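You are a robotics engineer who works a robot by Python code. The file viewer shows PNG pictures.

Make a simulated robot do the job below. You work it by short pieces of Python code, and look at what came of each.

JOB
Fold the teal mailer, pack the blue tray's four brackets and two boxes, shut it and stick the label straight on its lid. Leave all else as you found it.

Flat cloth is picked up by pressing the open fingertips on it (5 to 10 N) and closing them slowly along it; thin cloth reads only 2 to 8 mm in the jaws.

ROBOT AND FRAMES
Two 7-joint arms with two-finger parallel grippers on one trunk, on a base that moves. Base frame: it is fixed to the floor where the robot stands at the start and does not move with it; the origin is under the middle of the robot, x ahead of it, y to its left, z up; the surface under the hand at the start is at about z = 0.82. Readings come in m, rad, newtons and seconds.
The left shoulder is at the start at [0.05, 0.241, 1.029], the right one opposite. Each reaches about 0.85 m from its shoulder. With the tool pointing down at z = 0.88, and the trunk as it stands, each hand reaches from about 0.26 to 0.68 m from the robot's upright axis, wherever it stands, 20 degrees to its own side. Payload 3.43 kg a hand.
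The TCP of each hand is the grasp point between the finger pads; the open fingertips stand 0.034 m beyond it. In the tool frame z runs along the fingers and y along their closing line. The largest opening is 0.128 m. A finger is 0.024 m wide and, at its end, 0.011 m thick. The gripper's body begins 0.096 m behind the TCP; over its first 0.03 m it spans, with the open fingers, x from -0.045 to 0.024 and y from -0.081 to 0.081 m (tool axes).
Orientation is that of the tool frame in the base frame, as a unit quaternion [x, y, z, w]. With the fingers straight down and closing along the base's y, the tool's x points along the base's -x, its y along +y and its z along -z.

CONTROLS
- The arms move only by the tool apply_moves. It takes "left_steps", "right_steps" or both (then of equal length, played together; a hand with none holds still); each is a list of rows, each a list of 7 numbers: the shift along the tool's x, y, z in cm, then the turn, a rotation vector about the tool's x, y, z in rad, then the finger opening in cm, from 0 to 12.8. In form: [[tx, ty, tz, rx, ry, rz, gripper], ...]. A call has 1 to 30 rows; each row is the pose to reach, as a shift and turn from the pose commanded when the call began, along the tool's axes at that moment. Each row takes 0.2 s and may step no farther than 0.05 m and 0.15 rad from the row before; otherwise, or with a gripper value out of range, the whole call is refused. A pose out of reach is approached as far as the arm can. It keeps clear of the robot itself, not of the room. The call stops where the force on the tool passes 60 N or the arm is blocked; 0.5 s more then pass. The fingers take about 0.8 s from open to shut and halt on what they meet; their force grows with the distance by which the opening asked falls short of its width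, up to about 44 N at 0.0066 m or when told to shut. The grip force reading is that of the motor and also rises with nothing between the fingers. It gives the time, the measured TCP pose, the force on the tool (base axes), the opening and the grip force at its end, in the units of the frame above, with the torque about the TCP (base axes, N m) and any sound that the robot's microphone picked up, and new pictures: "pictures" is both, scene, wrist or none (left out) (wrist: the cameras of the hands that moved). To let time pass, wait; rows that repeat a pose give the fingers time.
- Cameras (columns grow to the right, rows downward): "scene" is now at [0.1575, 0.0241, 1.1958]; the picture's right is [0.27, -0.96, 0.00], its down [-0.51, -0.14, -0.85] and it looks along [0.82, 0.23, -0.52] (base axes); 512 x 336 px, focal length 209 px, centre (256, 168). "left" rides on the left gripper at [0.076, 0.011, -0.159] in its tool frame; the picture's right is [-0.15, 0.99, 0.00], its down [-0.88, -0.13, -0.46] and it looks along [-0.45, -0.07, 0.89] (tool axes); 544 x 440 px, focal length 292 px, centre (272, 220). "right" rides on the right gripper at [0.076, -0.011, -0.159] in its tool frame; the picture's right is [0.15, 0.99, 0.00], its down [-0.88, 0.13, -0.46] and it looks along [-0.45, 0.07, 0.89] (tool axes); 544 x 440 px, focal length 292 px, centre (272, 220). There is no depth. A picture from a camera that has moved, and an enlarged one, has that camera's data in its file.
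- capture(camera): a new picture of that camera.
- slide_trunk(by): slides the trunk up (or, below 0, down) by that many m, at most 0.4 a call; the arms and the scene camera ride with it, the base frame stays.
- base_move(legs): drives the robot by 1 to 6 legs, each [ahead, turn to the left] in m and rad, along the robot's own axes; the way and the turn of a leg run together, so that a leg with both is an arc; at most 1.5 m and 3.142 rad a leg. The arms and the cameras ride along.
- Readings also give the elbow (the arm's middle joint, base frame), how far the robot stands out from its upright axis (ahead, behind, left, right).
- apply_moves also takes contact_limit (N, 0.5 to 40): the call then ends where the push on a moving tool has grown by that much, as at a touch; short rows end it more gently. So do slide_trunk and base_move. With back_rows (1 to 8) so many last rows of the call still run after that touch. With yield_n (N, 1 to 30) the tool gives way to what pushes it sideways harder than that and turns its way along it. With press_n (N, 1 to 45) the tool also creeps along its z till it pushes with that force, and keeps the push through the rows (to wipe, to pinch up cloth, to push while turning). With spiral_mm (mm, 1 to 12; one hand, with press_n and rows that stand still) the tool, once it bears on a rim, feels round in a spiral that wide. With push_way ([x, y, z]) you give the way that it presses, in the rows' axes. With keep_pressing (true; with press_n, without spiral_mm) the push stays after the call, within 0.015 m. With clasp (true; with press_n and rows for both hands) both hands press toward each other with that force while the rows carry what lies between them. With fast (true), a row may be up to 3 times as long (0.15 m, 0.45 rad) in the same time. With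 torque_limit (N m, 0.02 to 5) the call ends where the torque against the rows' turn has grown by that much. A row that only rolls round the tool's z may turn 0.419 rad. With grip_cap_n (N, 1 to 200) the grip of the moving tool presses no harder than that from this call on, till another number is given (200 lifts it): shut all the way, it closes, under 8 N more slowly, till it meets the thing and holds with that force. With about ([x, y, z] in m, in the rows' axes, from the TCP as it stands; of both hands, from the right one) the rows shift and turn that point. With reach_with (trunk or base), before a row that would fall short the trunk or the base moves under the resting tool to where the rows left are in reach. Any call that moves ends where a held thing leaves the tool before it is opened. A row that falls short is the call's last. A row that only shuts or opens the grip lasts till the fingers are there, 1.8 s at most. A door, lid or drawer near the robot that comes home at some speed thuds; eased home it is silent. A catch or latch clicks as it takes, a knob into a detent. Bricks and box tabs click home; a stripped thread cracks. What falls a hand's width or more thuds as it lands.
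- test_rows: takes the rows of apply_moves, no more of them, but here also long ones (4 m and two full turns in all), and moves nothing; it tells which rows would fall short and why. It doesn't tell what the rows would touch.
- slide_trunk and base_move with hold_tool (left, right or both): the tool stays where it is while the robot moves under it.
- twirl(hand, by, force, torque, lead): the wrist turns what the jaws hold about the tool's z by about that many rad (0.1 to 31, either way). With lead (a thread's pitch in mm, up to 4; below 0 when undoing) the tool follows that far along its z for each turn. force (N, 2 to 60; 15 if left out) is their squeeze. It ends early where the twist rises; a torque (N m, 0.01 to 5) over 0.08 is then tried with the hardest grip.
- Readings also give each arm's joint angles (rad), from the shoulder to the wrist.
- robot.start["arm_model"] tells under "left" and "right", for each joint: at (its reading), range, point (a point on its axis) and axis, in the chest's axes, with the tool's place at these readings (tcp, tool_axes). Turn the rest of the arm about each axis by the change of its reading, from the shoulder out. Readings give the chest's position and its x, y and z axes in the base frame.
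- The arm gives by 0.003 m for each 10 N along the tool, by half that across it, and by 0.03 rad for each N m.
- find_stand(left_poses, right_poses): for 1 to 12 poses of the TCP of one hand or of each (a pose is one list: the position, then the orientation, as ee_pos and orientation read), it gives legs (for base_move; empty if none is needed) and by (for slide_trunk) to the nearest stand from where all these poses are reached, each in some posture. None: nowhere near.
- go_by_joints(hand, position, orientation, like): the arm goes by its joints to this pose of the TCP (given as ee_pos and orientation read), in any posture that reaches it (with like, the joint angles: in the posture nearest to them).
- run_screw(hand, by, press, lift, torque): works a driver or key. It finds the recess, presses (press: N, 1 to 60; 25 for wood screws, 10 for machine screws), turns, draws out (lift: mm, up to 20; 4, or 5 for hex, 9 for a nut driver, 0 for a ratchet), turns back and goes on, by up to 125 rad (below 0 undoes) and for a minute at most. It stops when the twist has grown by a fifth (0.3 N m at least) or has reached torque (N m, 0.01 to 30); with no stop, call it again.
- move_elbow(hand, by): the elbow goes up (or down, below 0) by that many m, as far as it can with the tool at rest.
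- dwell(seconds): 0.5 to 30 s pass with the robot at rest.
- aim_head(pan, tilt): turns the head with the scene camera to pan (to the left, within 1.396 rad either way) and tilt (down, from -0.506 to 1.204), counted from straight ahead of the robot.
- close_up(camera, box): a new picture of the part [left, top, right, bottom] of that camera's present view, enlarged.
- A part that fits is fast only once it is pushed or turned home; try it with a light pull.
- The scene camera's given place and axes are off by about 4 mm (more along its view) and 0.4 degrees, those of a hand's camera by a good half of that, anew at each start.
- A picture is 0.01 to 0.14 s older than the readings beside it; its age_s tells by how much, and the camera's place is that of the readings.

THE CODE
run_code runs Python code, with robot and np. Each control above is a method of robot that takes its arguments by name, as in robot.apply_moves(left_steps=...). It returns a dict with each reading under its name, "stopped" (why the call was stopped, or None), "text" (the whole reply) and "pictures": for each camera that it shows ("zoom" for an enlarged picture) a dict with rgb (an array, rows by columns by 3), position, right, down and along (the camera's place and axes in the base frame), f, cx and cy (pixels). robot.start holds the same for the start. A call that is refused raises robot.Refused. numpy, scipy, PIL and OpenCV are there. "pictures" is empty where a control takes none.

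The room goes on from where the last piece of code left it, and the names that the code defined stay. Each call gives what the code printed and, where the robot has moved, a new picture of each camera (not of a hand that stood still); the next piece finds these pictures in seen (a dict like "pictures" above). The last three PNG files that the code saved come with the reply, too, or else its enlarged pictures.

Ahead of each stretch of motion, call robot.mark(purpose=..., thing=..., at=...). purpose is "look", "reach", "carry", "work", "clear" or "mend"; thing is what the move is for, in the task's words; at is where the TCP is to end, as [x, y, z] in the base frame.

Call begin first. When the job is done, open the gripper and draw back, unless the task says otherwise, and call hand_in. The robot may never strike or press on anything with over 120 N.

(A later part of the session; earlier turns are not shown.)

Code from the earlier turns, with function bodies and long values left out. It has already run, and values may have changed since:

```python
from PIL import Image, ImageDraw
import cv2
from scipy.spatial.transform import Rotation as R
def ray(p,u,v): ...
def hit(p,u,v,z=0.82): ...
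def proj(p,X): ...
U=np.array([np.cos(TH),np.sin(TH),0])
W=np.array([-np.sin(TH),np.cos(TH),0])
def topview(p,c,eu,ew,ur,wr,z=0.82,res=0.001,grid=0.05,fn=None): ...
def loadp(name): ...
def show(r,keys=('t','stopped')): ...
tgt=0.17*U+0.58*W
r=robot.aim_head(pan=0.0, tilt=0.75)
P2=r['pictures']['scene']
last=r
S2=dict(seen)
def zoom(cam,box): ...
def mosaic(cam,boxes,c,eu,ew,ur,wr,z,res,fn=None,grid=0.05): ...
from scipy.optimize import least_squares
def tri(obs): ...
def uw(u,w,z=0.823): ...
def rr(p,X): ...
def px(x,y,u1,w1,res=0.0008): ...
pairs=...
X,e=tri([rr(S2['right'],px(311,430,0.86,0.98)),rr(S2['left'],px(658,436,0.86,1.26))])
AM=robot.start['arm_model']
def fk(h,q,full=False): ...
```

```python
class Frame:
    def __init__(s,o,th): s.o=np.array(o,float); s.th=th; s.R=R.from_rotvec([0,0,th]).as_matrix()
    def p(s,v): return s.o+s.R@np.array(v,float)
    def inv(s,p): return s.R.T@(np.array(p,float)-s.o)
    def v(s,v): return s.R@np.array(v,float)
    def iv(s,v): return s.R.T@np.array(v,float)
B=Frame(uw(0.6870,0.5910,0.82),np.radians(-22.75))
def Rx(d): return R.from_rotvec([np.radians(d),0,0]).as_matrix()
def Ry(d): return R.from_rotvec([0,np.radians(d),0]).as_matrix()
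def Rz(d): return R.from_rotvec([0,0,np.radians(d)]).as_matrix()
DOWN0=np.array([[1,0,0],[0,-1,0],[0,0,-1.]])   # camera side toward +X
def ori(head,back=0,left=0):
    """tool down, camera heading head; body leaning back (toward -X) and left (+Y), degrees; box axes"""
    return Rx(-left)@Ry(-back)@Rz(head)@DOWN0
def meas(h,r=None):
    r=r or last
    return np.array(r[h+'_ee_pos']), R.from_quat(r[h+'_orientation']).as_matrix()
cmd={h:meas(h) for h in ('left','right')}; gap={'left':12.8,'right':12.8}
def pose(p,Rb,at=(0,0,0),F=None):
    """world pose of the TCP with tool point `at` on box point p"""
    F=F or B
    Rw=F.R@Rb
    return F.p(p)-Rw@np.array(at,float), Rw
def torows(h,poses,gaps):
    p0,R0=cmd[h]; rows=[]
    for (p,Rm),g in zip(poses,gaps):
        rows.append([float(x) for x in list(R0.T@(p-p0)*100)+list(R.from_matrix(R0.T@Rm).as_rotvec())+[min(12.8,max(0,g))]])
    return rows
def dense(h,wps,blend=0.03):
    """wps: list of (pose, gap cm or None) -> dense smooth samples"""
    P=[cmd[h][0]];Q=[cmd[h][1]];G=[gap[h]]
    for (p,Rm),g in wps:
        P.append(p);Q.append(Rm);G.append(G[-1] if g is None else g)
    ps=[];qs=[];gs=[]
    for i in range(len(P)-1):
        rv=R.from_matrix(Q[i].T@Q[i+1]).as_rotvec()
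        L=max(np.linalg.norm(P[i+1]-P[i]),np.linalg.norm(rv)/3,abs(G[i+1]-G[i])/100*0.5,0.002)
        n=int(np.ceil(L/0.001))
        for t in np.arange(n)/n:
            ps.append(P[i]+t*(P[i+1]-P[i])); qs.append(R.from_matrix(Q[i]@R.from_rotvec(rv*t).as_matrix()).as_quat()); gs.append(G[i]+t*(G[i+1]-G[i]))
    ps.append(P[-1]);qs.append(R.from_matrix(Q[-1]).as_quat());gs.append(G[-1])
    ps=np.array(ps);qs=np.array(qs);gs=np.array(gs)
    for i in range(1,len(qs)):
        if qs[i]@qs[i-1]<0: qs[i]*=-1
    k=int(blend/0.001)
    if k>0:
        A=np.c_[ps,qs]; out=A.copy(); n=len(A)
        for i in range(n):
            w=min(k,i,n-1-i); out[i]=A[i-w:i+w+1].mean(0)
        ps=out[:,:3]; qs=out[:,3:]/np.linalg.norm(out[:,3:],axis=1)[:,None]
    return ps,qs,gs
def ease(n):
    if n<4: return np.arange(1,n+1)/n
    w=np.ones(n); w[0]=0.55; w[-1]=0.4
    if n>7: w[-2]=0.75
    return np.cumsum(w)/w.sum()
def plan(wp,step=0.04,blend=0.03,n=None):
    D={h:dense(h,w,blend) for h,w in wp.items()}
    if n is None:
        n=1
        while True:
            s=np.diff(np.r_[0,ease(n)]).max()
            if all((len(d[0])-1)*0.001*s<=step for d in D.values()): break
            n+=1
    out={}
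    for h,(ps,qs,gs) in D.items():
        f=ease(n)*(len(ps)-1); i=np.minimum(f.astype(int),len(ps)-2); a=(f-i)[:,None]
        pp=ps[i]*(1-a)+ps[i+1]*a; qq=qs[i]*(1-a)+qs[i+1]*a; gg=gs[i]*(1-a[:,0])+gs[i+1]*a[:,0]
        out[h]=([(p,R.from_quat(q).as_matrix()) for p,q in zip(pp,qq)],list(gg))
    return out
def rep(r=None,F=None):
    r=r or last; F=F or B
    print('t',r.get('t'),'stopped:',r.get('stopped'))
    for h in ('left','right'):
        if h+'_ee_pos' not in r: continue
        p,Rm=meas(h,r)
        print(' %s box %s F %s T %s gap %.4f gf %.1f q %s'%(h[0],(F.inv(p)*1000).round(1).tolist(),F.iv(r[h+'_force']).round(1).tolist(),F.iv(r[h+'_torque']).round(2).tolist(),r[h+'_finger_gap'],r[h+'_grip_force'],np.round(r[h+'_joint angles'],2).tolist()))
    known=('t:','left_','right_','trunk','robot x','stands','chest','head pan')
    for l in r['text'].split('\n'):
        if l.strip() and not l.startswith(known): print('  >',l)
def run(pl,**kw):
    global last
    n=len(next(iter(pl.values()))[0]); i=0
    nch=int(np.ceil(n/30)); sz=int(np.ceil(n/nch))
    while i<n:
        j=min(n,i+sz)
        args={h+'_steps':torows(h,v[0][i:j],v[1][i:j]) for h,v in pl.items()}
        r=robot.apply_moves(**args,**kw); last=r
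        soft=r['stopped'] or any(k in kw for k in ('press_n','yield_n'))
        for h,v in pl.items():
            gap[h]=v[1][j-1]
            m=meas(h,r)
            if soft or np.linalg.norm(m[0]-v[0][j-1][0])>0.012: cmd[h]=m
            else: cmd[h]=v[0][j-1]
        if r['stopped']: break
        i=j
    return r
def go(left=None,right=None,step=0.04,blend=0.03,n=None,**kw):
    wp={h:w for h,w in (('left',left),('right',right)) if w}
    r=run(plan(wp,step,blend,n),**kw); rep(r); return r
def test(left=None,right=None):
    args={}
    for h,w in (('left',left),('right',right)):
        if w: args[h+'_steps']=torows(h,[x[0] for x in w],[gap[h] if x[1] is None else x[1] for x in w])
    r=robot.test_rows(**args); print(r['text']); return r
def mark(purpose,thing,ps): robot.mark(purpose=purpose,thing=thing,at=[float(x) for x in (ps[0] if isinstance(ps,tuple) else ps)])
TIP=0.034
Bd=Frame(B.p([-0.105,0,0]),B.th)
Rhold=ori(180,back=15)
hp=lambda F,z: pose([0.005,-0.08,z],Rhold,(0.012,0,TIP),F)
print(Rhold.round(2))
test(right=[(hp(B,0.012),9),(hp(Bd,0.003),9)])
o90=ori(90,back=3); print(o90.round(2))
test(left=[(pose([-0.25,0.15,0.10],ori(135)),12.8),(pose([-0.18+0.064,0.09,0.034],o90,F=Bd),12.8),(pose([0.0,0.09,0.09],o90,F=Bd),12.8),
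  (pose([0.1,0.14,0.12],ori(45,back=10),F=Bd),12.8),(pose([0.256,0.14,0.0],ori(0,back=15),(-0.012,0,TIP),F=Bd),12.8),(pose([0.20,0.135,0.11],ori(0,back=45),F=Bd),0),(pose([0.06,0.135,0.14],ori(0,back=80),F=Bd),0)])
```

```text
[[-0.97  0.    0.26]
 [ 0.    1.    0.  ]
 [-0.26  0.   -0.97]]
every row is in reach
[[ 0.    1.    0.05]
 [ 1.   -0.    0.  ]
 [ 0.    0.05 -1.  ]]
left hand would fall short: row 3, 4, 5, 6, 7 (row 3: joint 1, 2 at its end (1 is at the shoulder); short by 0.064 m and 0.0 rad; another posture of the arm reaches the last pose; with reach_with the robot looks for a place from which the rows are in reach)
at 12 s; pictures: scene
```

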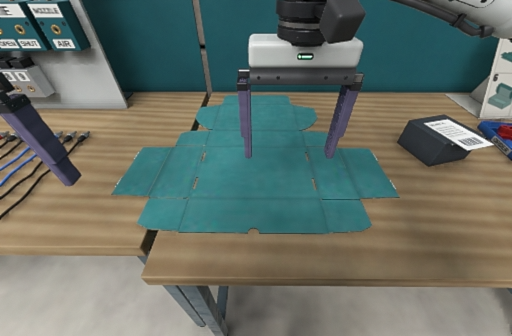

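```python
def chest(r=None):
    r=r or last
    return np.array(r['chest position']), np.array(r['chest axes'])
print(chest(), meas('left')[0])
c,A=chest(); p,_=fk('left',last['left_joint angles']); print(c+A@p, c+A.T@p)
def ik(h,ps,q0,elbow_z=None,ch=None,wq=0.003):
    c,A=ch or chest()
    p=A.T@(ps[0]-c); Rm=A.T@ps[1]
    lo,hi=np.array(AM[h]['range']).T
    def f(q):
        pp,RR,pts=fk(h,q,True)
        e=list((pp-p)*10)+list(R.from_matrix(RR.T@Rm).as_rotvec()*3)+list(wq*(q-q0))
        if elbow_z is not None: e.append(0.3*(pts[3][2]-elbow_z))
        return e
    s=least_squares(f,np.clip(q0,lo+0.051,hi-0.051),bounds=(lo+0.05,hi-0.05))
    pp,RR,pts=fk(h,s.x,True)
    return s.x,np.linalg.norm(pp-p),np.linalg.norm(R.from_matrix(RR.T@Rm).as_rotvec()),pts[3]
seq=[pose([-0.18+0.064,0.09,0.08],o90,F=Bd),pose([-0.18+0.064,0.09,0.034],o90,F=Bd),pose([0.0,0.09,0.09],o90,F=Bd),pose([0.1,0.14,0.12],ori(45,back=10),F=Bd),pose([0.256,0.14,0.0],ori(0,back=15),(-0.012,0,TIP),F=Bd),pose([0.20,0.135,0.11],ori(0,back=45),F=Bd),pose([0.06,0.135,0.14],ori(0,back=80),F=Bd),pose([0,0.26,0.034],ori(0),F=Bd),pose([0,0.1,0.12],ori(0),F=Bd)]
for q0 in ([1.2,0.8,1.2,2.0,1.2,1.6,0.0],[1.2,0.8,1.2,2.0,-1.9,-1.6,0.0],[1.2,0.8,-1.2,2.0,-1.2,1.6,0.0],[1.2,0.8,-1.2,2.0,1.9,-1.6,0.0]):
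    q=np.array(q0); print('start',q0)
    for ps in seq:
        q,e,er,el=ik('left',ps,q,elbow_z=0.1); print('  ',q.round(2),round(e,4),round(er,3),el.round(2))
```

```text
(array([0.3677, 0.4835, 1.0294]), array([[ 0.9263, -0.3767,  0.    ],
       [ 0.3767,  0.9263,  0.    ],
       [ 0.    ,  0.    ,  1.    ]])) [0.8392 0.6637 0.9802]
[0.5792306  0.94319231 0.98215315] [0.84002155 0.66508899 0.98215315]
start [1.2, 0.8, 1.2, 2.0, 1.2, 1.6, 0.0]
   [ 1.8  -0.25 -1.39  2.01 -1.57  1.64 -2.95] 0.0855 0.341 [0.34 0.15 0.07]
   [ 2.16 -0.24 -1.77  2.08 -1.57  1.03 -2.95] 0.0696 0.339 [0.3  0.15 0.16]
   [ 2.51 -0.35 -2.04  1.92 -1.59  0.48 -2.95] 0.0951 0.539 [0.23 0.12 0.22]
   [ 2.57 -0.35 -2.51  1.34 -2.81 -0.78 -2.67] 0.0929 0.37 [0.22 0.12 0.23]
   [ 2.39 -0.35 -2.48  1.23 -2.81 -0.61 -2.95] 0.203 0.752 [0.26 0.12 0.2 ]
   [ 2.74 -0.35 -2.36  1.59 -2.81 -0.15 -2.95] 0.1564 0.537 [0.18 0.12 0.26]
   [ 2.92 -0.35 -2.22  2.11 -2.81  0.71 -2.95] 0.0832 0.381 [0.13 0.12 0.28]
   [ 2.72 -0.35 -2.52  1.63 -2.81 -0.78 -2.95] 0.118 0.563 [0.18 0.12 0.26]
   [ 2.9  -0.35 -2.32  1.57 -2.81 -0.96 -2.95] 0.0969 0.399 [0.13 0.12 0.27]
start [1.2, 0.8, 1.2, 2.0, -1.9, -1.6, 0.0]
   [ 2.74 -0.35  2.52  2.46 -2.03 -1.38  2.56] 0.3301 0.665 [0.18 0.15 0.27]
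   [ 2.55 -0.35  2.52  2.46 -1.88 -1.36  2.41] 0.3303 0.663 [0.23 0.15 0.24]
   [ 2.68 -0.35  2.52  2.46 -1.87 -1.44  2.46] 0.4038 0.758 [0.2  0.15 0.26]
   [ 1.75 -0.35  2.52  0.08 -1.86 -1.56  2.95] 0.2191 0.704 [0.34 0.15 0.04]
   [ 1.61 -0.35  2.52  0.08 -1.81 -1.31  2.49] 0.2717 0.547 [ 0.35  0.15 -0.  ]
   [ 1.69 -0.35  2.52  0.08 -1.61 -1.2   2.31] 0.2308 0.474 [0.34 0.15 0.02]
   [ 1.5  -0.35  2.52  0.08 -1.05 -1.08  1.59] 0.2303 0.603 [ 0.34  0.15 -0.04]
   [ 1.71 -0.35  2.52  0.08 -2.18 -1.76  2.7 ] 0.1317 0.32 [0.34 0.15 0.02]
   [ 1.89 -0.35  2.52  0.08 -1.92 -1.96  2.82] 0.2438 0.495 [0.34 0.15 0.08]
start [1.2, 0.8, -1.2, 2.0, -1.2, 1.6, 0.0]
   [ 1.91 -0.21 -1.49  1.58 -1.29  1.54  2.6 ] 0.0 0.0 [0.33 0.16 0.1 ]
   [ 1.92 -0.22 -1.64  1.62 -1.28  1.39  2.6 ] 0.0 0.0 [0.33 0.15 0.1 ]
   [ 1.93 -0.35 -1.57  1.14 -1.25  1.49  2.29] 0.0248 0.065 [0.32 0.12 0.1 ]
   [ 1.91 -0.35 -1.57  0.91 -1.34  1.39  1.28] 0.0484 0.125 [0.32 0.12 0.09]
   [ 1.63 -0.35 -1.57  0.84 -1.64  1.05  0.43] 0.1319 0.3 [0.33 0.12 0.02]
   [ 1.72 -0.35 -1.57  1.   -1.91  0.89  0.72] 0.0369 0.074 [0.33 0.12 0.04]
   [ 2.38 -0.35 -2.16  1.86 -2.81  0.94  2.52] 0.0057 0.04 [0.25 0.12 0.2 ]
   [ 1.94 -0.27 -2.01  0.9  -0.95  1.41  0.26] 0.0 0.0 [0.33 0.14 0.1 ]
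   [ 1.99 -0.35 -1.57  1.07 -1.16  1.56  0.65] 0.0286 0.075 [0.31 0.12 0.12]
start [1.2, 0.8, -1.2, 2.0, 1.9, -1.6, 0.0]
   [ 1.91 -0.21 -1.49  1.58  1.85 -1.54 -0.55] 0.0 0.0 [0.33 0.16 0.1 ]
   [ 1.92 -0.22 -1.64  1.62  1.86 -1.39 -0.54] 0.0 0.0 [0.33 0.15 0.1 ]
   [ 1.93 -0.35 -1.57  1.14  1.89 -1.49 -0.85] 0.0248 0.065 [0.32 0.12 0.1 ]
   [ 1.91 -0.35 -1.57  0.91  1.8  -1.39 -1.86] 0.0484 0.125 [0.32 0.12 0.09]
   [ 1.63 -0.35 -1.57  0.84  1.5  -1.05 -2.71] 0.1319 0.3 [0.33 0.12 0.02]
   [ 1.72 -0.35 -1.57  1.    1.23 -0.89 -2.42] 0.0369 0.074 [0.33 0.12 0.04]
   [ 1.92 -0.11 -1.92  1.87  0.19 -1.05 -1.14] 0.0 0.0 [0.34 0.19 0.1 ]
   [ 1.94 -0.27 -2.    0.9   2.18 -1.41 -2.88] 0.0 0.0 [0.33 0.14 0.1 ]
   [ 1.99 -0.35 -1.57  1.07  1.98 -1.56 -2.49] 0.0286 0.075 [0.31 0.12 0.12]
at 12 s; pictures: none, as the robot has not moved
```

```python
def chest(r=None):
    r=r or last
    return np.array(r['chest position']), np.array(r['chest axes']).T
for q0 in ([1.2,0.8,1.2,2.0,1.2,1.6,0.0],[1.2,0.8,1.2,2.0,-1.9,-1.6,0.0],[1.2,0.8,-1.2,2.0,-1.2,1.6,0.0],[1.2,0.8,-1.2,2.0,1.9,-1.6,0.0]):
    q=np.array(q0); print('start',q0)
    for ps in seq:
        q,e,er,el=ik('left',ps,q,elbow_z=0.1); print('  ',q.round(2),round(e,4),round(er,3),el.round(2))
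```

```text
start [1.2, 0.8, 1.2, 2.0, 1.2, 1.6, 0.0]
   [ 1.88 -0.35  1.55  2.46  1.2   1.96 -0.56] 0.2241 0.518 [0.33 0.15 0.09]
   [ 2.7  -0.35  2.52  2.46  1.13  1.05  0.14] 0.1536 0.377 [0.19 0.15 0.26]
   [ 1.84 -0.35  2.52  0.11  0.72  1.96  1.85] 0.1451 0.268 [0.34 0.15 0.06]
   [ 2.23 -0.35  2.52  0.92  0.78  1.52  0.53] 0.076 0.19 [0.29 0.15 0.17]
   [ 1.91 -0.35  2.52  0.62  0.73  1.18 -0.05] 0.0053 0.014 [0.33 0.15 0.08]
   [ 2.25 -0.35  2.52  1.23  1.31  0.88 -0.82] 0.0996 0.259 [0.29 0.15 0.17]
   [ 2.38 -0.35  2.52  2.46  2.55  1.68 -2.48] 0.1219 0.307 [0.26 0.15 0.2 ]
   [ 2.42 -0.35  2.52  1.8   0.84  1.1  -0.85] 0.0401 0.104 [0.26 0.15 0.21]
   [ 2.18 -0.35  2.52  0.77  0.76  1.85 -0.14] 0.1267 0.281 [0.3  0.15 0.16]
start [1.2, 0.8, 1.2, 2.0, -1.9, -1.6, 0.0]
   [ 1.88 -0.35  1.55  2.46 -1.94 -1.96  2.58] 0.2242 0.517 [0.33 0.15 0.09]
   [ 2.51 -0.35  2.52  2.46 -1.75 -1.06  2.95] 0.1545 0.422 [0.24 0.15 0.23]
   [ 2.59 -0.35  2.52  2.37 -1.69 -1.08  2.95] 0.1731 0.515 [0.22 0.15 0.24]
   [ 2.45 -0.35  2.52  1.59 -2.06 -1.21  2.95] 0.0975 0.327 [0.25 0.15 0.22]
   [ 1.95 -0.35  2.52  0.73 -2.33 -1.13  2.95] 0.0126 0.059 [0.33 0.15 0.1 ]
   [ 2.25 -0.35  2.52  1.23 -1.84 -0.88  2.33] 0.0996 0.259 [0.29 0.15 0.17]
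   [ 2.38 -0.35  2.52  2.46 -0.59 -1.68  0.66] 0.1219 0.307 [0.26 0.15 0.2 ]
   [ 2.42 -0.35  2.52  1.8  -2.3  -1.1   2.29] 0.0401 0.104 [0.26 0.15 0.21]
   [ 2.21 -0.35  2.52  0.85 -2.37 -1.82  2.95] 0.1266 0.282 [0.3  0.15 0.16]
start [1.2, 0.8, -1.2, 2.0, -1.2, 1.6, 0.0]
   [ 2.51  0.46 -2.1   2.22 -0.93  1.11  2.95] 0.0001 0.001 [0.23 0.36 0.22]
   [ 2.54  0.33 -2.27  2.27 -0.96  0.89  2.95] 0.0001 0.001 [0.23 0.33 0.24]
   [ 1.95  0.51 -1.65  1.81 -1.28  1.58  2.84] 0.0 0.0 [0.31 0.38 0.1 ]
   [ 1.95  0.53 -1.65  1.52 -1.4   1.6   1.76] 0.0 0.0 [0.31 0.38 0.1 ]
   [ 1.94  0.06 -2.44  0.71 -0.79  1.14  0.42] 0.0 0.0 [0.35 0.25 0.1 ]
   [ 1.97  0.57 -1.88  1.72 -2.01  1.13  1.3 ] 0.0 0.0 [0.3  0.39 0.1 ]
   [ 2.19  0.48 -2.29  2.46 -2.81  1.61  2.24] 0.0102 0.013 [0.29 0.37 0.15]
   [ 2.14  0.93 -2.09  1.92 -1.27  1.42  0.86] 0.0 0.0 [0.22 0.48 0.1 ]
   [ 1.94  0.52 -1.57  1.73 -1.22  1.7   1.22] 0.0 0.0 [0.31 0.38 0.1 ]
start [1.2, 0.8, -1.2, 2.0, 1.9, -1.6, 0.0]
   [ 1.95  0.59 -1.54  2.22  1.91 -1.57  0.06] 0.0 0.0 [0.3 0.4 0.1]
   [ 1.96  0.58 -1.72  2.27  1.81 -1.42  0.07] 0.0 0.0 [0.3  0.39 0.1 ]
   [ 1.94  0.51 -1.65  1.81  1.86 -1.59 -0.3 ] 0.0 0.0 [0.31 0.38 0.1 ]
   [ 1.95  0.53 -1.65  1.52  1.74 -1.6  -1.38] 0.0 0.0 [0.31 0.38 0.1 ]
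   [ 1.94  0.06 -2.44  0.71  2.35 -1.14 -2.72] 0.0 0.0 [0.35 0.25 0.1 ]
   [ 1.97  0.57 -1.88  1.72  1.14 -1.13 -1.85] 0.0 0.0 [0.3  0.39 0.1 ]
   [ 2.    0.6  -2.11  2.46  0.25 -1.67 -1.1 ] 0.0101 0.012 [0.3 0.4 0.1]
   [ 2.14  0.93 -2.09  1.92  1.87 -1.42 -2.28] 0.0 0.0 [0.22 0.48 0.1 ]
   [ 1.94  0.52 -1.57  1.73  1.92 -1.7  -1.92] 0.0 0.0 [0.31 0.38 0.1 ]
at 12 s; pictures: none, as the robot has not moved
```

```python
mark('reach','teal mailer',hp(B,0.003))
r=robot.slide_trunk(by=0.10,hold_tool='right'); last=r; rep(r)
cmd={h:meas(h) for h in ('left','right')}
go(right=[(hp(B,0.05),9),(hp(B,0.012),9)])
go(right=[(hp(B,-0.004),9)],step=0.003,contact_limit=3)
p,Rm=meas('right'); print('tip corner z',(p+Rm@np.array([0.012,0,TIP]))[2], R.from_matrix(Rm.T@B.R@Rhold).as_rotvec())
```

```text
t 14.5 stopped: None
 l box [-164.1, 340.7, 261.7] F [0.7, 1.0, -0.2] T [0.0, 0.0, 0.02] gap 0.1281 gf 0.0 q [-0.22, 2.16, 0.52, 1.91, 2.19, -1.59, 0.56]
 r box [-91.9, -60.3, 157.3] F [0.5, -0.3, 0.1] T [0.01, -0.02, 0.02] gap 0.1277 gf 0.0 q [1.75, 0.38, -1.52, 1.67, -1.39, 1.66, -1.83]
t 16.6 stopped: None
 l box [-164.0, 340.8, 261.9] F [0.5, -0.2, -0.1] T [-0.02, 0.02, 0.0] gap 0.1281 gf 0.0 q [-0.22, 2.16, 0.52, 1.91, 2.19, -1.59, 0.56]
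 r box [7.4, -79.6, 46.9] F [-0.3, 0.3, 0.1] T [-0.01, -0.01, -0.01] gap 0.0897 gf 0.0 q [1.58, 0.4, -1.68, 1.59, -1.81, 1.36, -1.91]
  > right joints allow a turn about the tool's z of: [5.411, -1.047]
t 18.4 stopped: stopped in row 6 (right hand): the force on the tool changed by as much as was asked; the commanded pose now lies on the row's line, as far along as the tool got
 l box [-164.1, 340.8, 262.0] F [0.1, -0.9, 0.1] T [0.01, 0.01, -0.01] gap 0.1281 gf 0.1 q [-0.22, 2.16, 0.52, 1.91, 2.19, -1.59, 0.56]
 r box [8.8, -79.2, 38.9] F [-1.0, -0.4, 1.1] T [-0.01, 0.03, -0.03] gap 0.0897 gf 0.0 q [1.57, 0.4, -1.69, 1.58, -1.83, 1.35, -1.91]
  > right joints allow a turn about the tool's z of: [5.411, -1.047]
  > stopped in row 6 (right hand): the force on the tool changed by as much as was asked; the commanded pose now lies on the row's line, as far along as the tool got
tip corner z 0.8229489917840176 [0.00419234 0.00140735 0.00251052]
at 18 s; pictures: scene, right, left
```

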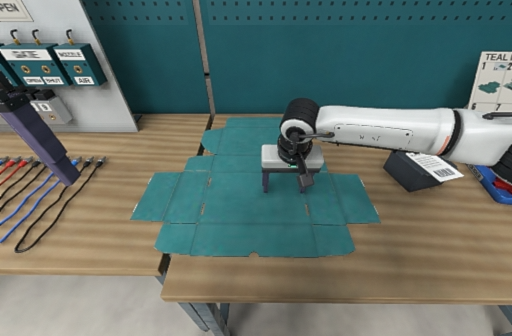

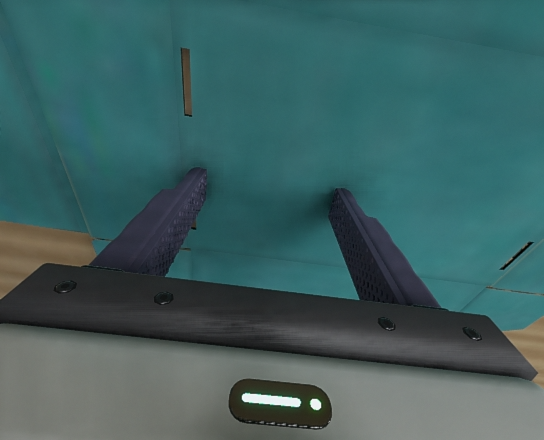

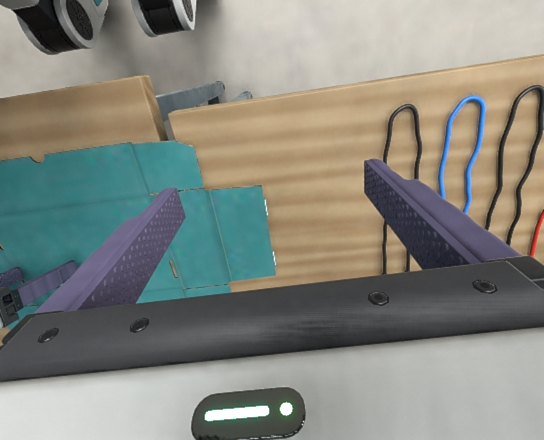

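```python
robot.mark(purpose='look',thing='folding card for the teal mailer',at=last['right_ee_pos'])
r=robot.aim_head(pan=-0.85,tilt=0.40); last=r
P3=r['pictures']['scene']
for w_,z_ in [(-0.17,0.83),(-0.58,0.83),(-0.17,1.1),(-0.58,1.1)]:
    print(proj(P3,uw(0.96,w_,z_)))
```

```text
[246.88103001 181.01626235]
[290.8573608  159.76206491]
[245.88209858 128.52723149]
[293.80997847 117.37429934]
at 20 s; pictures: scene
```

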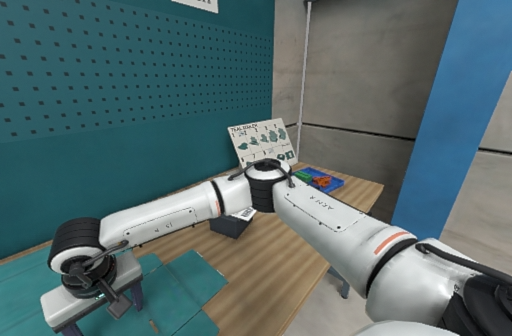

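```python
z1=zoom('scene',[222,114,306,170]); z2=zoom('scene',[226,118,270,152]); z3=zoom('scene',[256,116,302,168])
def up(p,fn,s=2): Image.fromarray(p['rgb']).resize((p['rgb'].shape[1]*s,p['rgb'].shape[0]*s),Image.LANCZOS).save(fn)
up(z1,'c1.png'); up(z2,'c2.png'); up(z3,'c3.png')
```

```text
at 20 s; pictures: c1.png, c2.png, c3.png
```

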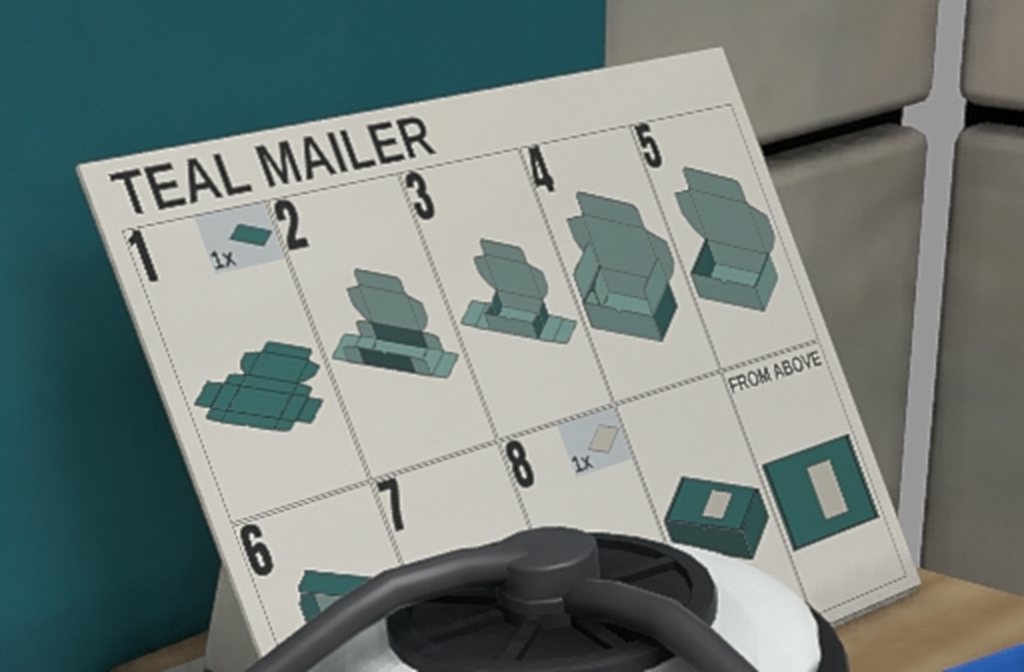

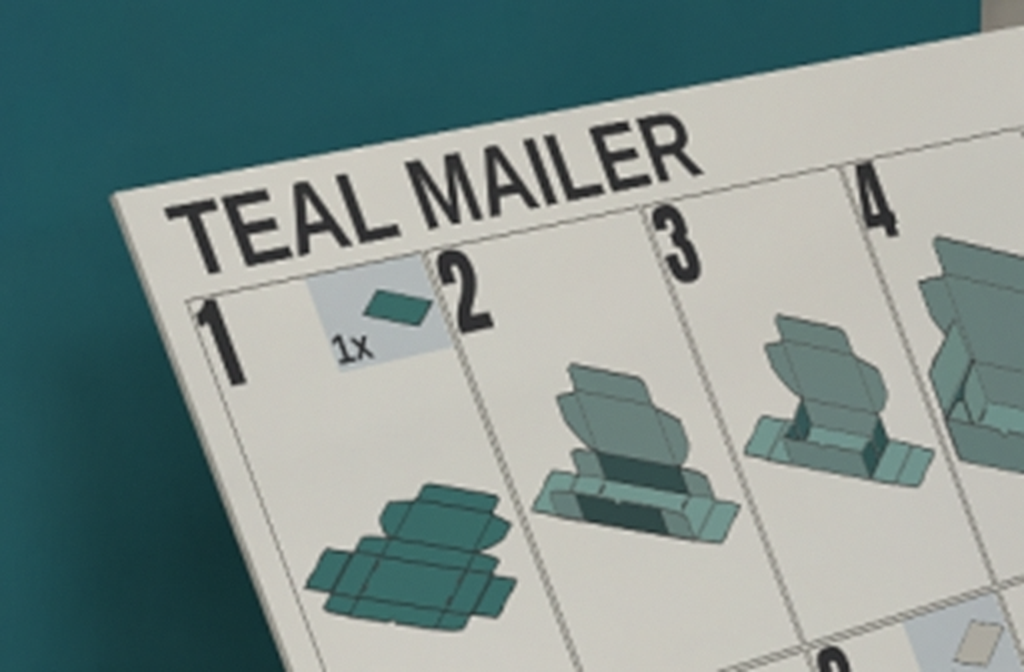

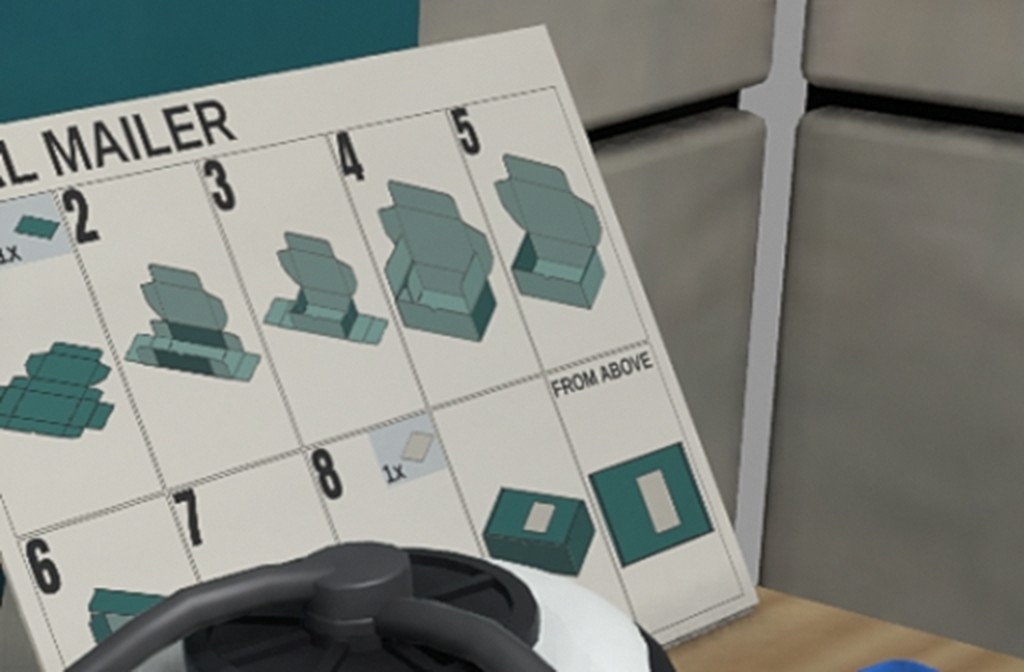

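```python
def way(h,v,F=None): return [float(x) for x in cmd[h][1].T@(F or B).v(v)]
def shift(h,v,F=None): return (cmd[h][0]+(F or B).v(v),cmd[h][1])
tg=shift('right',[-0.105,0,0])
mark('work','teal mailer',tg)
r=robot.aim_head(pan=0.05,tilt=0.9); last=r
pl=plan({'right':[(tg,9)]},step=0.015)
pl['right']=([cmd['right']]*4+pl['right'][0]+[tg]*2,[9]*4+pl['right'][1]+[9]*2)
r=run(pl,press_n=16,push_way=way('right',[0,0,-1]),keep_pressing=True); rep()
```

```text
t 24.7 stopped: None
 l box [-164.5, 340.9, 262.1] F [-0.4, 0.5, -0.6] T [0.02, -0.0, 0.0] gap 0.1281 gf 0.1 q [-0.22, 2.16, 0.52, 1.91, 2.19, -1.59, 0.56]
 r box [-92.2, -76.6, 38.7] F [6.5, -0.7, 16.1] T [-0.14, -0.2, -0.11] gap 0.0896 gf 0.1 q [1.57, 0.48, -1.71, 1.99, -1.91, 1.43, -1.58]
  > right joints allow a turn about the tool's z of: [4.887, -1.396]
at 25 s; pictures: scene, right
```

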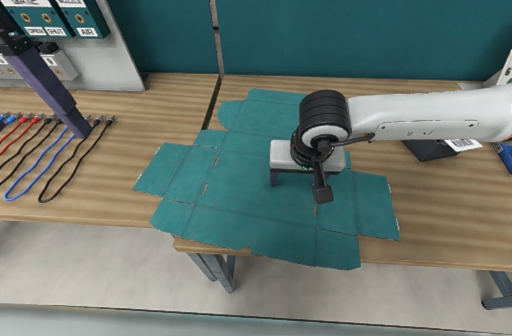

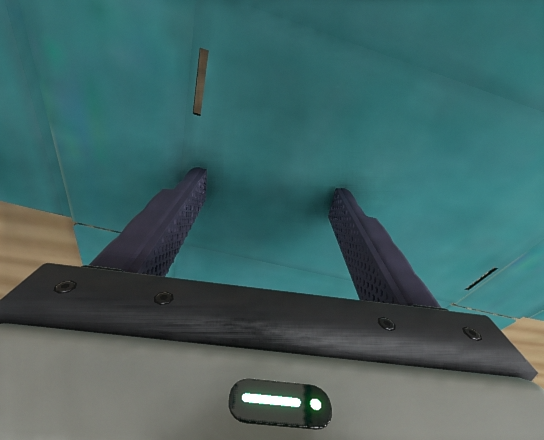

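```python
def btop(cam,F,xr=(-0.25,0.48),yr=(-0.37,0.37),z=0.823,res=0.0008,boxes=None,fn='bt.png',outline=True):
    eu=F.R[:,0]; ew=F.R[:,1]
    if boxes: im=mosaic(cam,boxes,F.o,eu,ew,xr,yr,z,res)
    else: im=topview(seen[cam],F.o,eu,ew,xr,yr,z=z,res=res)
    if outline:
        dr=ImageDraw.Draw(im)
        f=lambda x,y:((yr[1]-y)/res,(xr[1]-x)/res)
        for s in (1,-1):
            for x,y in [(-0.1735,0.141),(-0.158,0.227),(-0.092,0.227),(-0.085,0.314),(0.085,0.314),(0.094,0.227),(0.160,0.227),(0.177,0.137),(0.253,0.206),(0.324,0.206),(0.355,0.131),(-0.066,0.137),(-0.030,0.137),(0.032,0.137),(0.067,0.137)]:
                a,b=f(x,s*y); dr.ellipse([a-2,b-2,a+2,b+2],outline=(255,0,0))
    im.save(fn); return im
B=Frame(B.p([-0.101+0.012,0.003,0]),B.th-np.radians(8.5))
btop('scene',B,boxes=[[120,160,290,272],[250,165,420,277],[170,80,340,192]],fn='bS.png')
btop('left',B,xr=(-0.25,0.15),fn='bL.png')
btop('right',B,xr=(-0.15,0.15),yr=(-0.3,0.2),res=0.0005,fn='bR.png')
```

```text
at 25 s; pictures: bS.png, bL.png, bR.png
```

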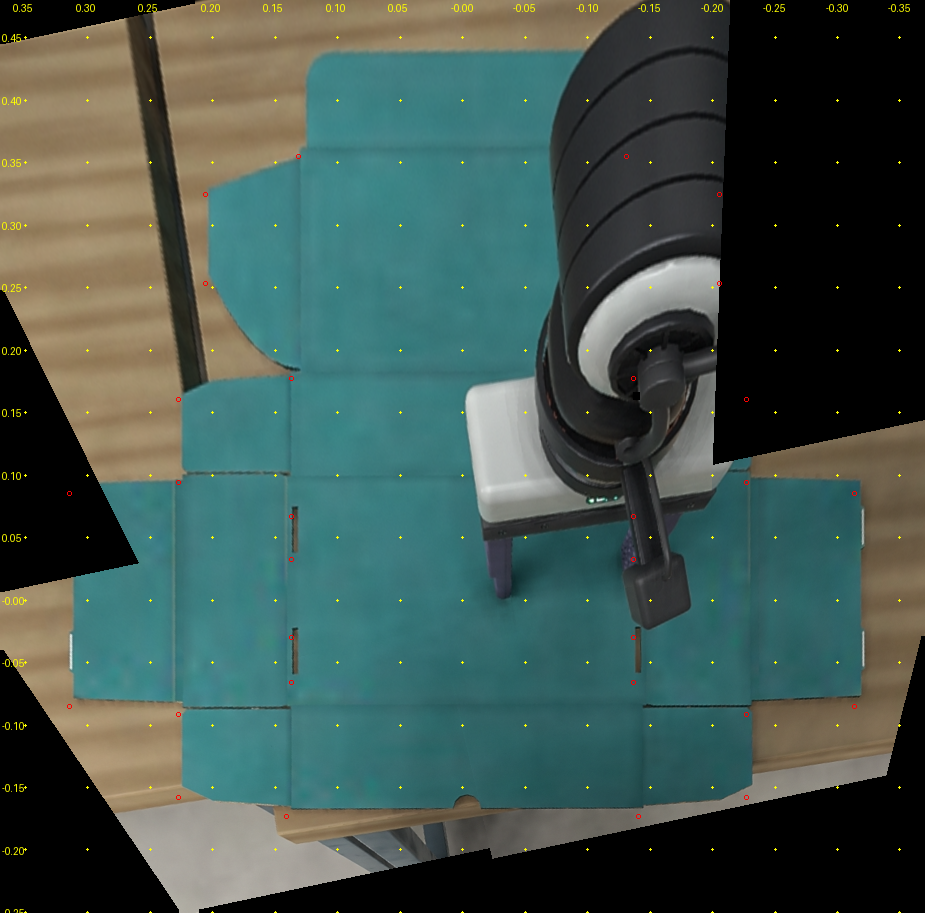

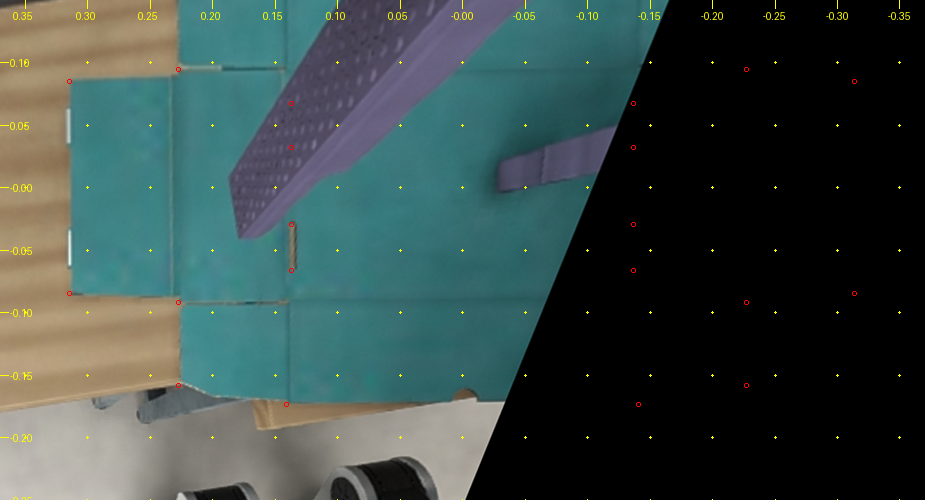

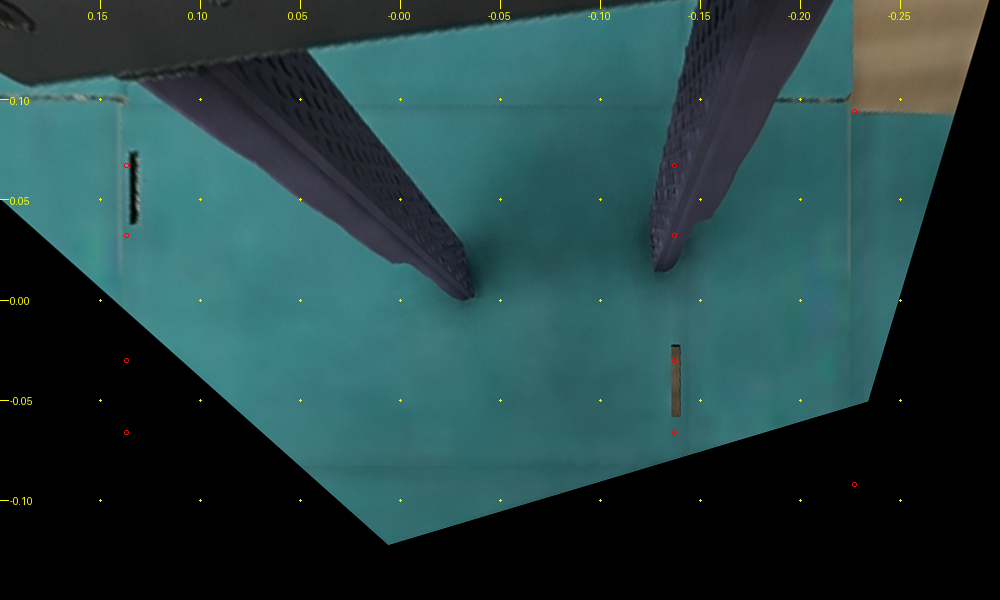

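```python
B=Frame(B.p([0.006,-0.002,0]),B.th)
tg=shift('right',[0.002,0,0])
mark('work','teal mailer',tg)
run({'right':([tg]*6,[9]*6)},press_n=32,push_way=way('right',[0,0,-1]),keep_pressing=True); rep()
oF=ori(90,back=2.5); Aback=(0,-0.075,TIP); Apad=(0,-0.064,TIP)
pre=pose([-0.186,0.078,0.07],oF,Apad)
q,e,er,el=ik('left',pre,np.array([1.95,0.59,-1.54,2.22,1.91,-1.57,0.06]),elbow_z=0.0); print(q.round(2),e,er,el)
mark('reach','front wall of the teal mailer',pose([-0.174,0.078,0.001],oF,Apad))
r=robot.go_by_joints(hand='left',position=[float(x) for x in pre[0]],orientation=[float(x) for x in R.from_matrix(pre[1]).as_quat()],like=[float(x) for x in q]); last=r; rep()
cmd['left']=meas('left')
print(B.inv(pre[0]))
```

```text
t 26.1 stopped: None
 l box [-132.0, 324.4, 262.6] F [1.3, 0.2, 0.0] T [0.01, -0.01, 0.02] gap 0.1281 gf 0.1 q [-0.22, 2.16, 0.52, 1.91, 2.19, -1.59, 0.56]
 r box [2.7, -77.3, 38.5] F [1.4, -1.7, 30.8] T [-0.2, 0.03, -0.12] gap 0.0896 gf 0.1 q [1.57, 0.48, -1.71, 1.99, -1.91, 1.43, -1.58]
  > right joints allow a turn about the tool's z of: [4.887, -1.396]
[ 1.56  0.61 -1.43  2.2   1.6  -1.67 -0.14] 8.188518266637143e-08 2.4211470937883445e-07 [3.15995249e-01 4.01605243e-01 2.85419888e-04]
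t 30.7 stopped: None
 l box [-123.5, 79.0, 106.4] F [-0.1, 0.5, 0.4] T [-0.02, 0.03, 0.0] gap 0.1281 gf 0.1 q [1.5, 0.6, -1.4, 2.21, 1.56, -1.71, -0.13]
 r box [2.7, -77.2, 38.5] F [0.6, -2.4, 32.8] T [-0.19, 0.01, -0.1] gap 0.0896 gf 0.0 q [1.55, 0.48, -1.72, 1.98, -1.93, 1.43, -1.58]
[-0.12354397  0.078       0.10675928]
at 31 s; pictures: scene, left
```

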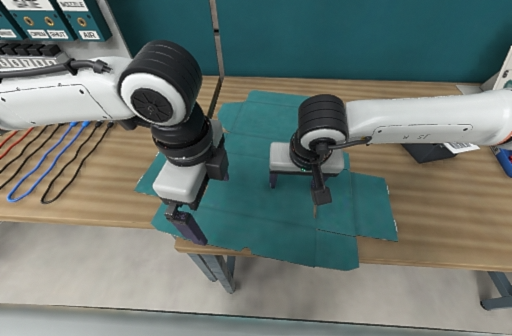

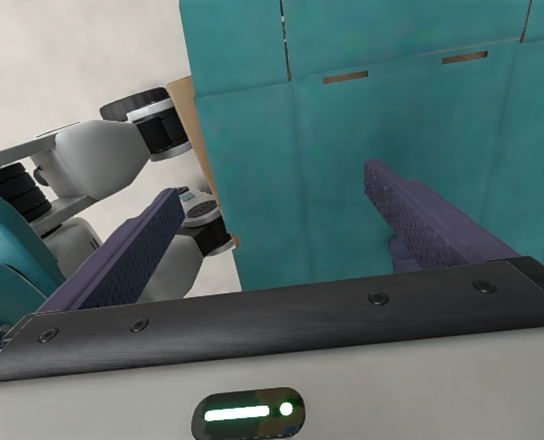

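```python
btop('left',B,xr=(-0.22,0.1),yr=(-0.05,0.25),res=0.0004,fn='bL.png')
def pt(h,at,r=None,F=None):
    p,Rm=meas(h,r); return ((F or B).inv(p+Rm@np.array(at))*1000).round(1)
def oerr(h,Rb,F=None):
    return np.degrees((F or B).iv(R.from_matrix(meas(h)[1]@((F or B).R@Rb).T).as_rotvec())).round(2)
go(left=[(pose([-0.181,0.078,0.005],oF,Apad),12.8)],step=0.025)
print('pad corner',pt('left',Apad),'back corner',pt('left',Aback),'B',pt('left',(0,0.064,TIP)),oerr('left',oF))
```

```text
t 31.6 stopped: None
 l box [-117.0, 76.4, 43.0] F [-0.7, 0.5, -0.1] T [0.0, -0.02, -0.01] gap 0.1281 gf 0.1 q [1.38, 0.6, -1.51, 2.17, 1.38, -1.62, -0.16]
 r box [2.7, -77.2, 38.5] F [0.7, -2.1, 32.6] T [-0.19, 0.02, -0.11] gap 0.0896 gf 0.0 q [1.55, 0.48, -1.72, 1.98, -1.93, 1.43, -1.58]
  > left joints allow a turn about the tool's z of: [2.793, -3.316]
pad corner [-179.5   76.3    6.3] back corner [-190.5   76.3    5.9] B [-51.6  76.7  11.7] [0.08 0.09 0.17]
at 32 s; pictures: scene, left, bL.png
```

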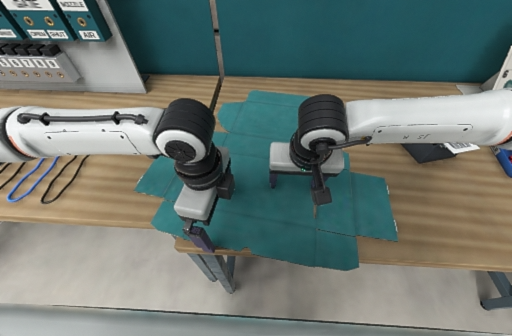

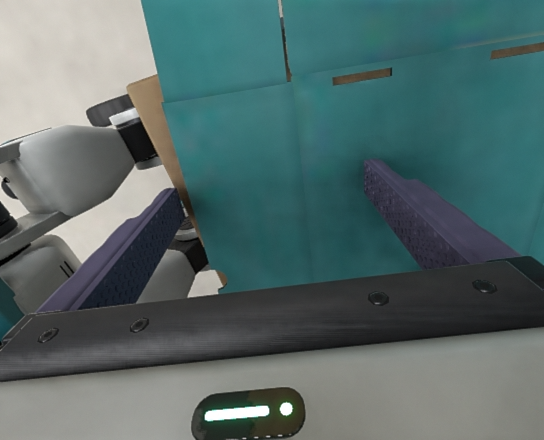

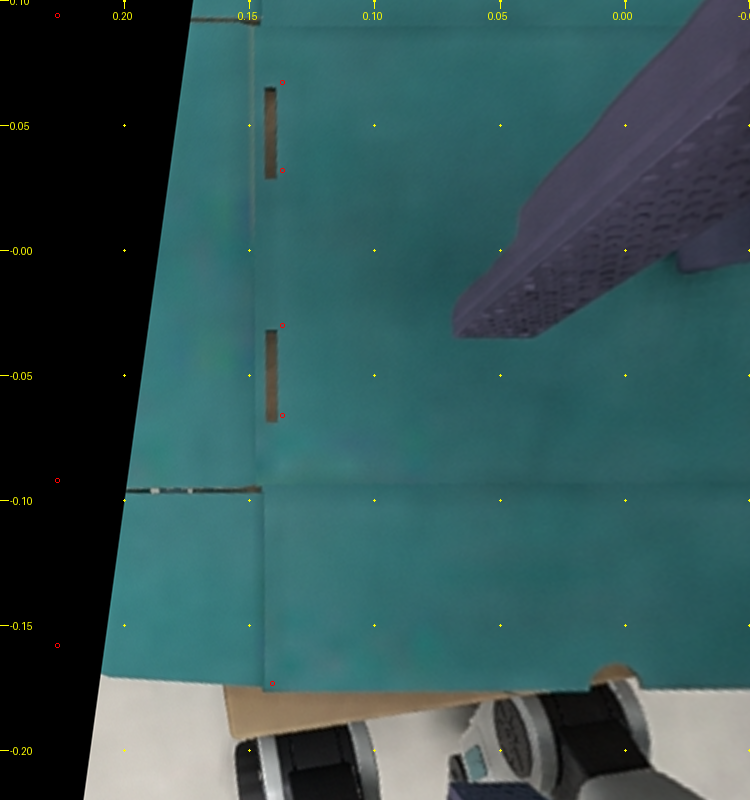

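```python
def rel(h,v,g=None,step=0.003,F=None,**kw):
    return go(**{h:[(shift(h,v,F),g)]},step=step,blend=0,**kw)
rel('left',[-0.0005,0,-0.008],step=0.002,contact_limit=2)
print('pad corner',pt('left',Apad),'back corner',pt('left',Aback))
rel('left',[0.012,0,0.0003],step=0.002,contact_limit=4)
print('pad corner',pt('left',Apad),'back corner',pt('left',Aback))
z=zoom('left',[140,150,260,250])
```

```text
t 33.2 stopped: stopped in row 5 (left hand): the force on the tool changed by as much as was asked; the commanded pose now lies on the row's line, as far along as the tool got
 l box [-118.3, 76.5, 36.6] F [0.9, -0.1, 0.1] T [0.01, -0.0, 0.02] gap 0.1281 gf 0.1 q [1.37, 0.6, -1.52, 2.18, 1.36, -1.61, -0.16]
 r box [2.7, -77.2, 38.5] F [1.2, -2.1, 32.8] T [-0.2, -0.0, -0.13] gap 0.0896 gf 0.1 q [1.55, 0.48, -1.72, 1.98, -1.93, 1.43, -1.58]
  > left joints allow a turn about the tool's z of: [2.793, -3.316]
  > stopped in row 5 (left hand): the force on the tool changed by as much as was asked; the commanded pose now lies on the row's line, as far along as the tool got
pad corner [-1.808e+02  7.630e+01 -1.000e-01] back corner [-191.8   76.2   -0.5]
t 35.2 stopped: stopped in row 7 (left hand): the force on the tool changed by as much as was asked; the commanded pose now lies on the row's line, as far along as the tool got
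 l box [-111.9, 77.2, 37.2] F [0.5, 0.8, 0.3] T [-0.02, 0.01, 0.0] gap 0.1281 gf 0.2 q [1.37, 0.6, -1.51, 2.15, 1.37, -1.61, -0.18]
 r box [2.7, -77.2, 38.5] F [1.0, -2.1, 32.7] T [-0.22, 0.01, -0.1] gap 0.0896 gf 0.1 q [1.55, 0.48, -1.72, 1.98, -1.93, 1.43, -1.58]
  > left joints allow a turn about the tool's z of: [2.793, -3.316]
  > stopped in row 7 (left hand): the force on the tool changed by as much as was asked; the commanded pose now lies on the row's line, as far along as the tool got
pad corner [-174.6   77.1    0.8] back corner [-185.6   77.1    0.4]
at 35 s; pictures: scene, left, 051_zoom.png
```

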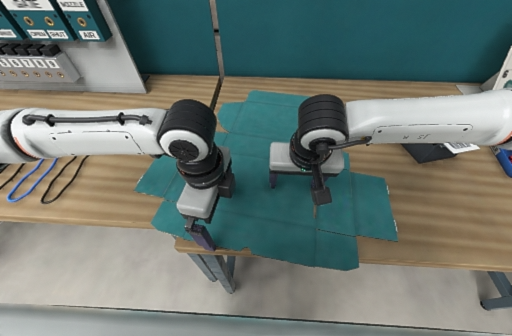

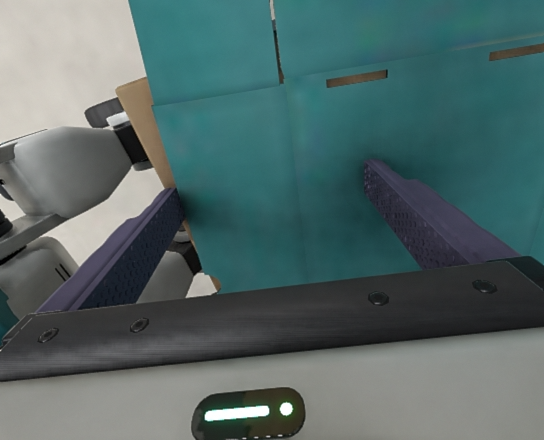

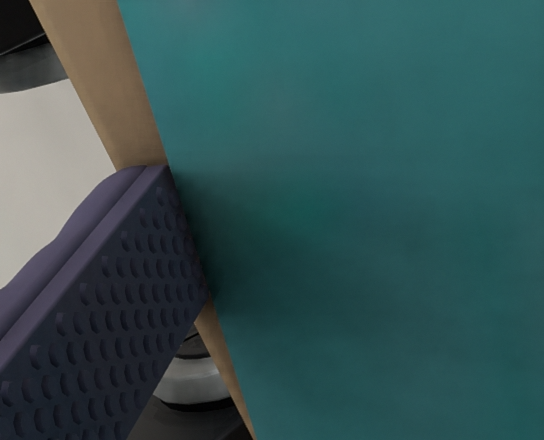

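```python
Lw=0.083
angs=[0,0,0,0,1.5,4,7,10.5,14,18,22,26,30,33]
ps=[shift('left',[Lw*(1-np.cos(np.radians(a))),0,Lw*np.sin(np.radians(a))]) for a in angs]
mark('work','front wall of the teal mailer',ps[-1])
run({'left':(ps,[12.8]*len(ps))},press_n=5,push_way=way('left',[1,0,0])); rep()
print('pad corner',pt('left',Apad))
z=zoom('scene',[140,170,300,275])
```

```text
t 38.3 stopped: None
 l box [-86.7, 77.7, 82.5] F [0.6, 0.0, 0.4] T [-0.02, 0.02, -0.01] gap 0.1281 gf 0.0 q [1.45, 0.58, -1.43, 2.07, 1.48, -1.67, -0.25]
 r box [2.7, -77.2, 38.5] F [1.0, -2.4, 32.5] T [-0.16, 0.02, -0.09] gap 0.0896 gf 0.0 q [1.55, 0.48, -1.72, 1.98, -1.93, 1.43, -1.58]
  > left joints allow a turn about the tool's z of: [2.618, -3.316]
pad corner [-149.1   77.3   45.7]
at 38 s; pictures: scene, left, 054_zoom.png
```

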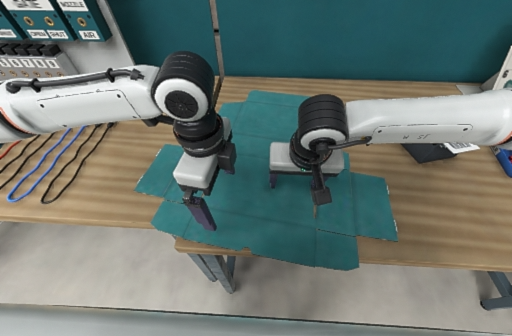

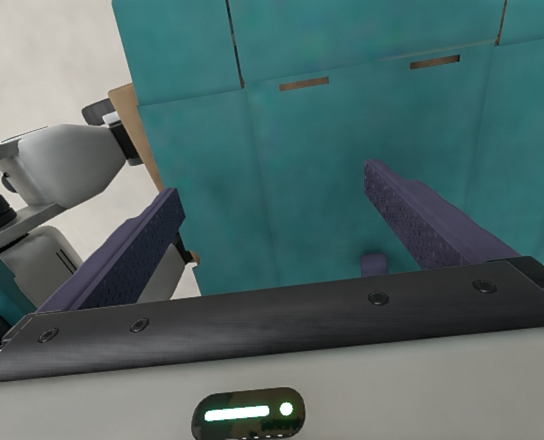

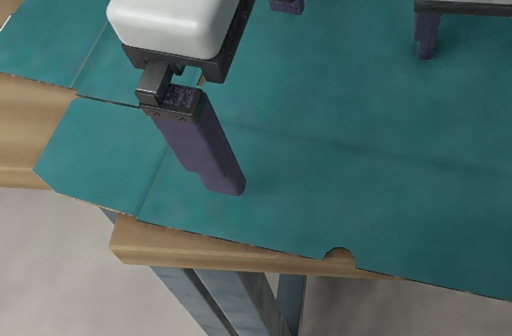

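```python
btop('scene',B,xr=(-0.22,0.0),yr=(-0.27,0.27),res=0.0005,boxes=[[140,190,270,275],[240,195,370,280]],fn='bS.png')
btop('left',B,xr=(-0.22,0.1),yr=(-0.05,0.25),res=0.0004,fn='bL.png')
z=zoom('scene',[225,232,285,272]); up(z,'z.png',2)
```

```text
at 38 s; pictures: bS.png, bL.png, z.png
```

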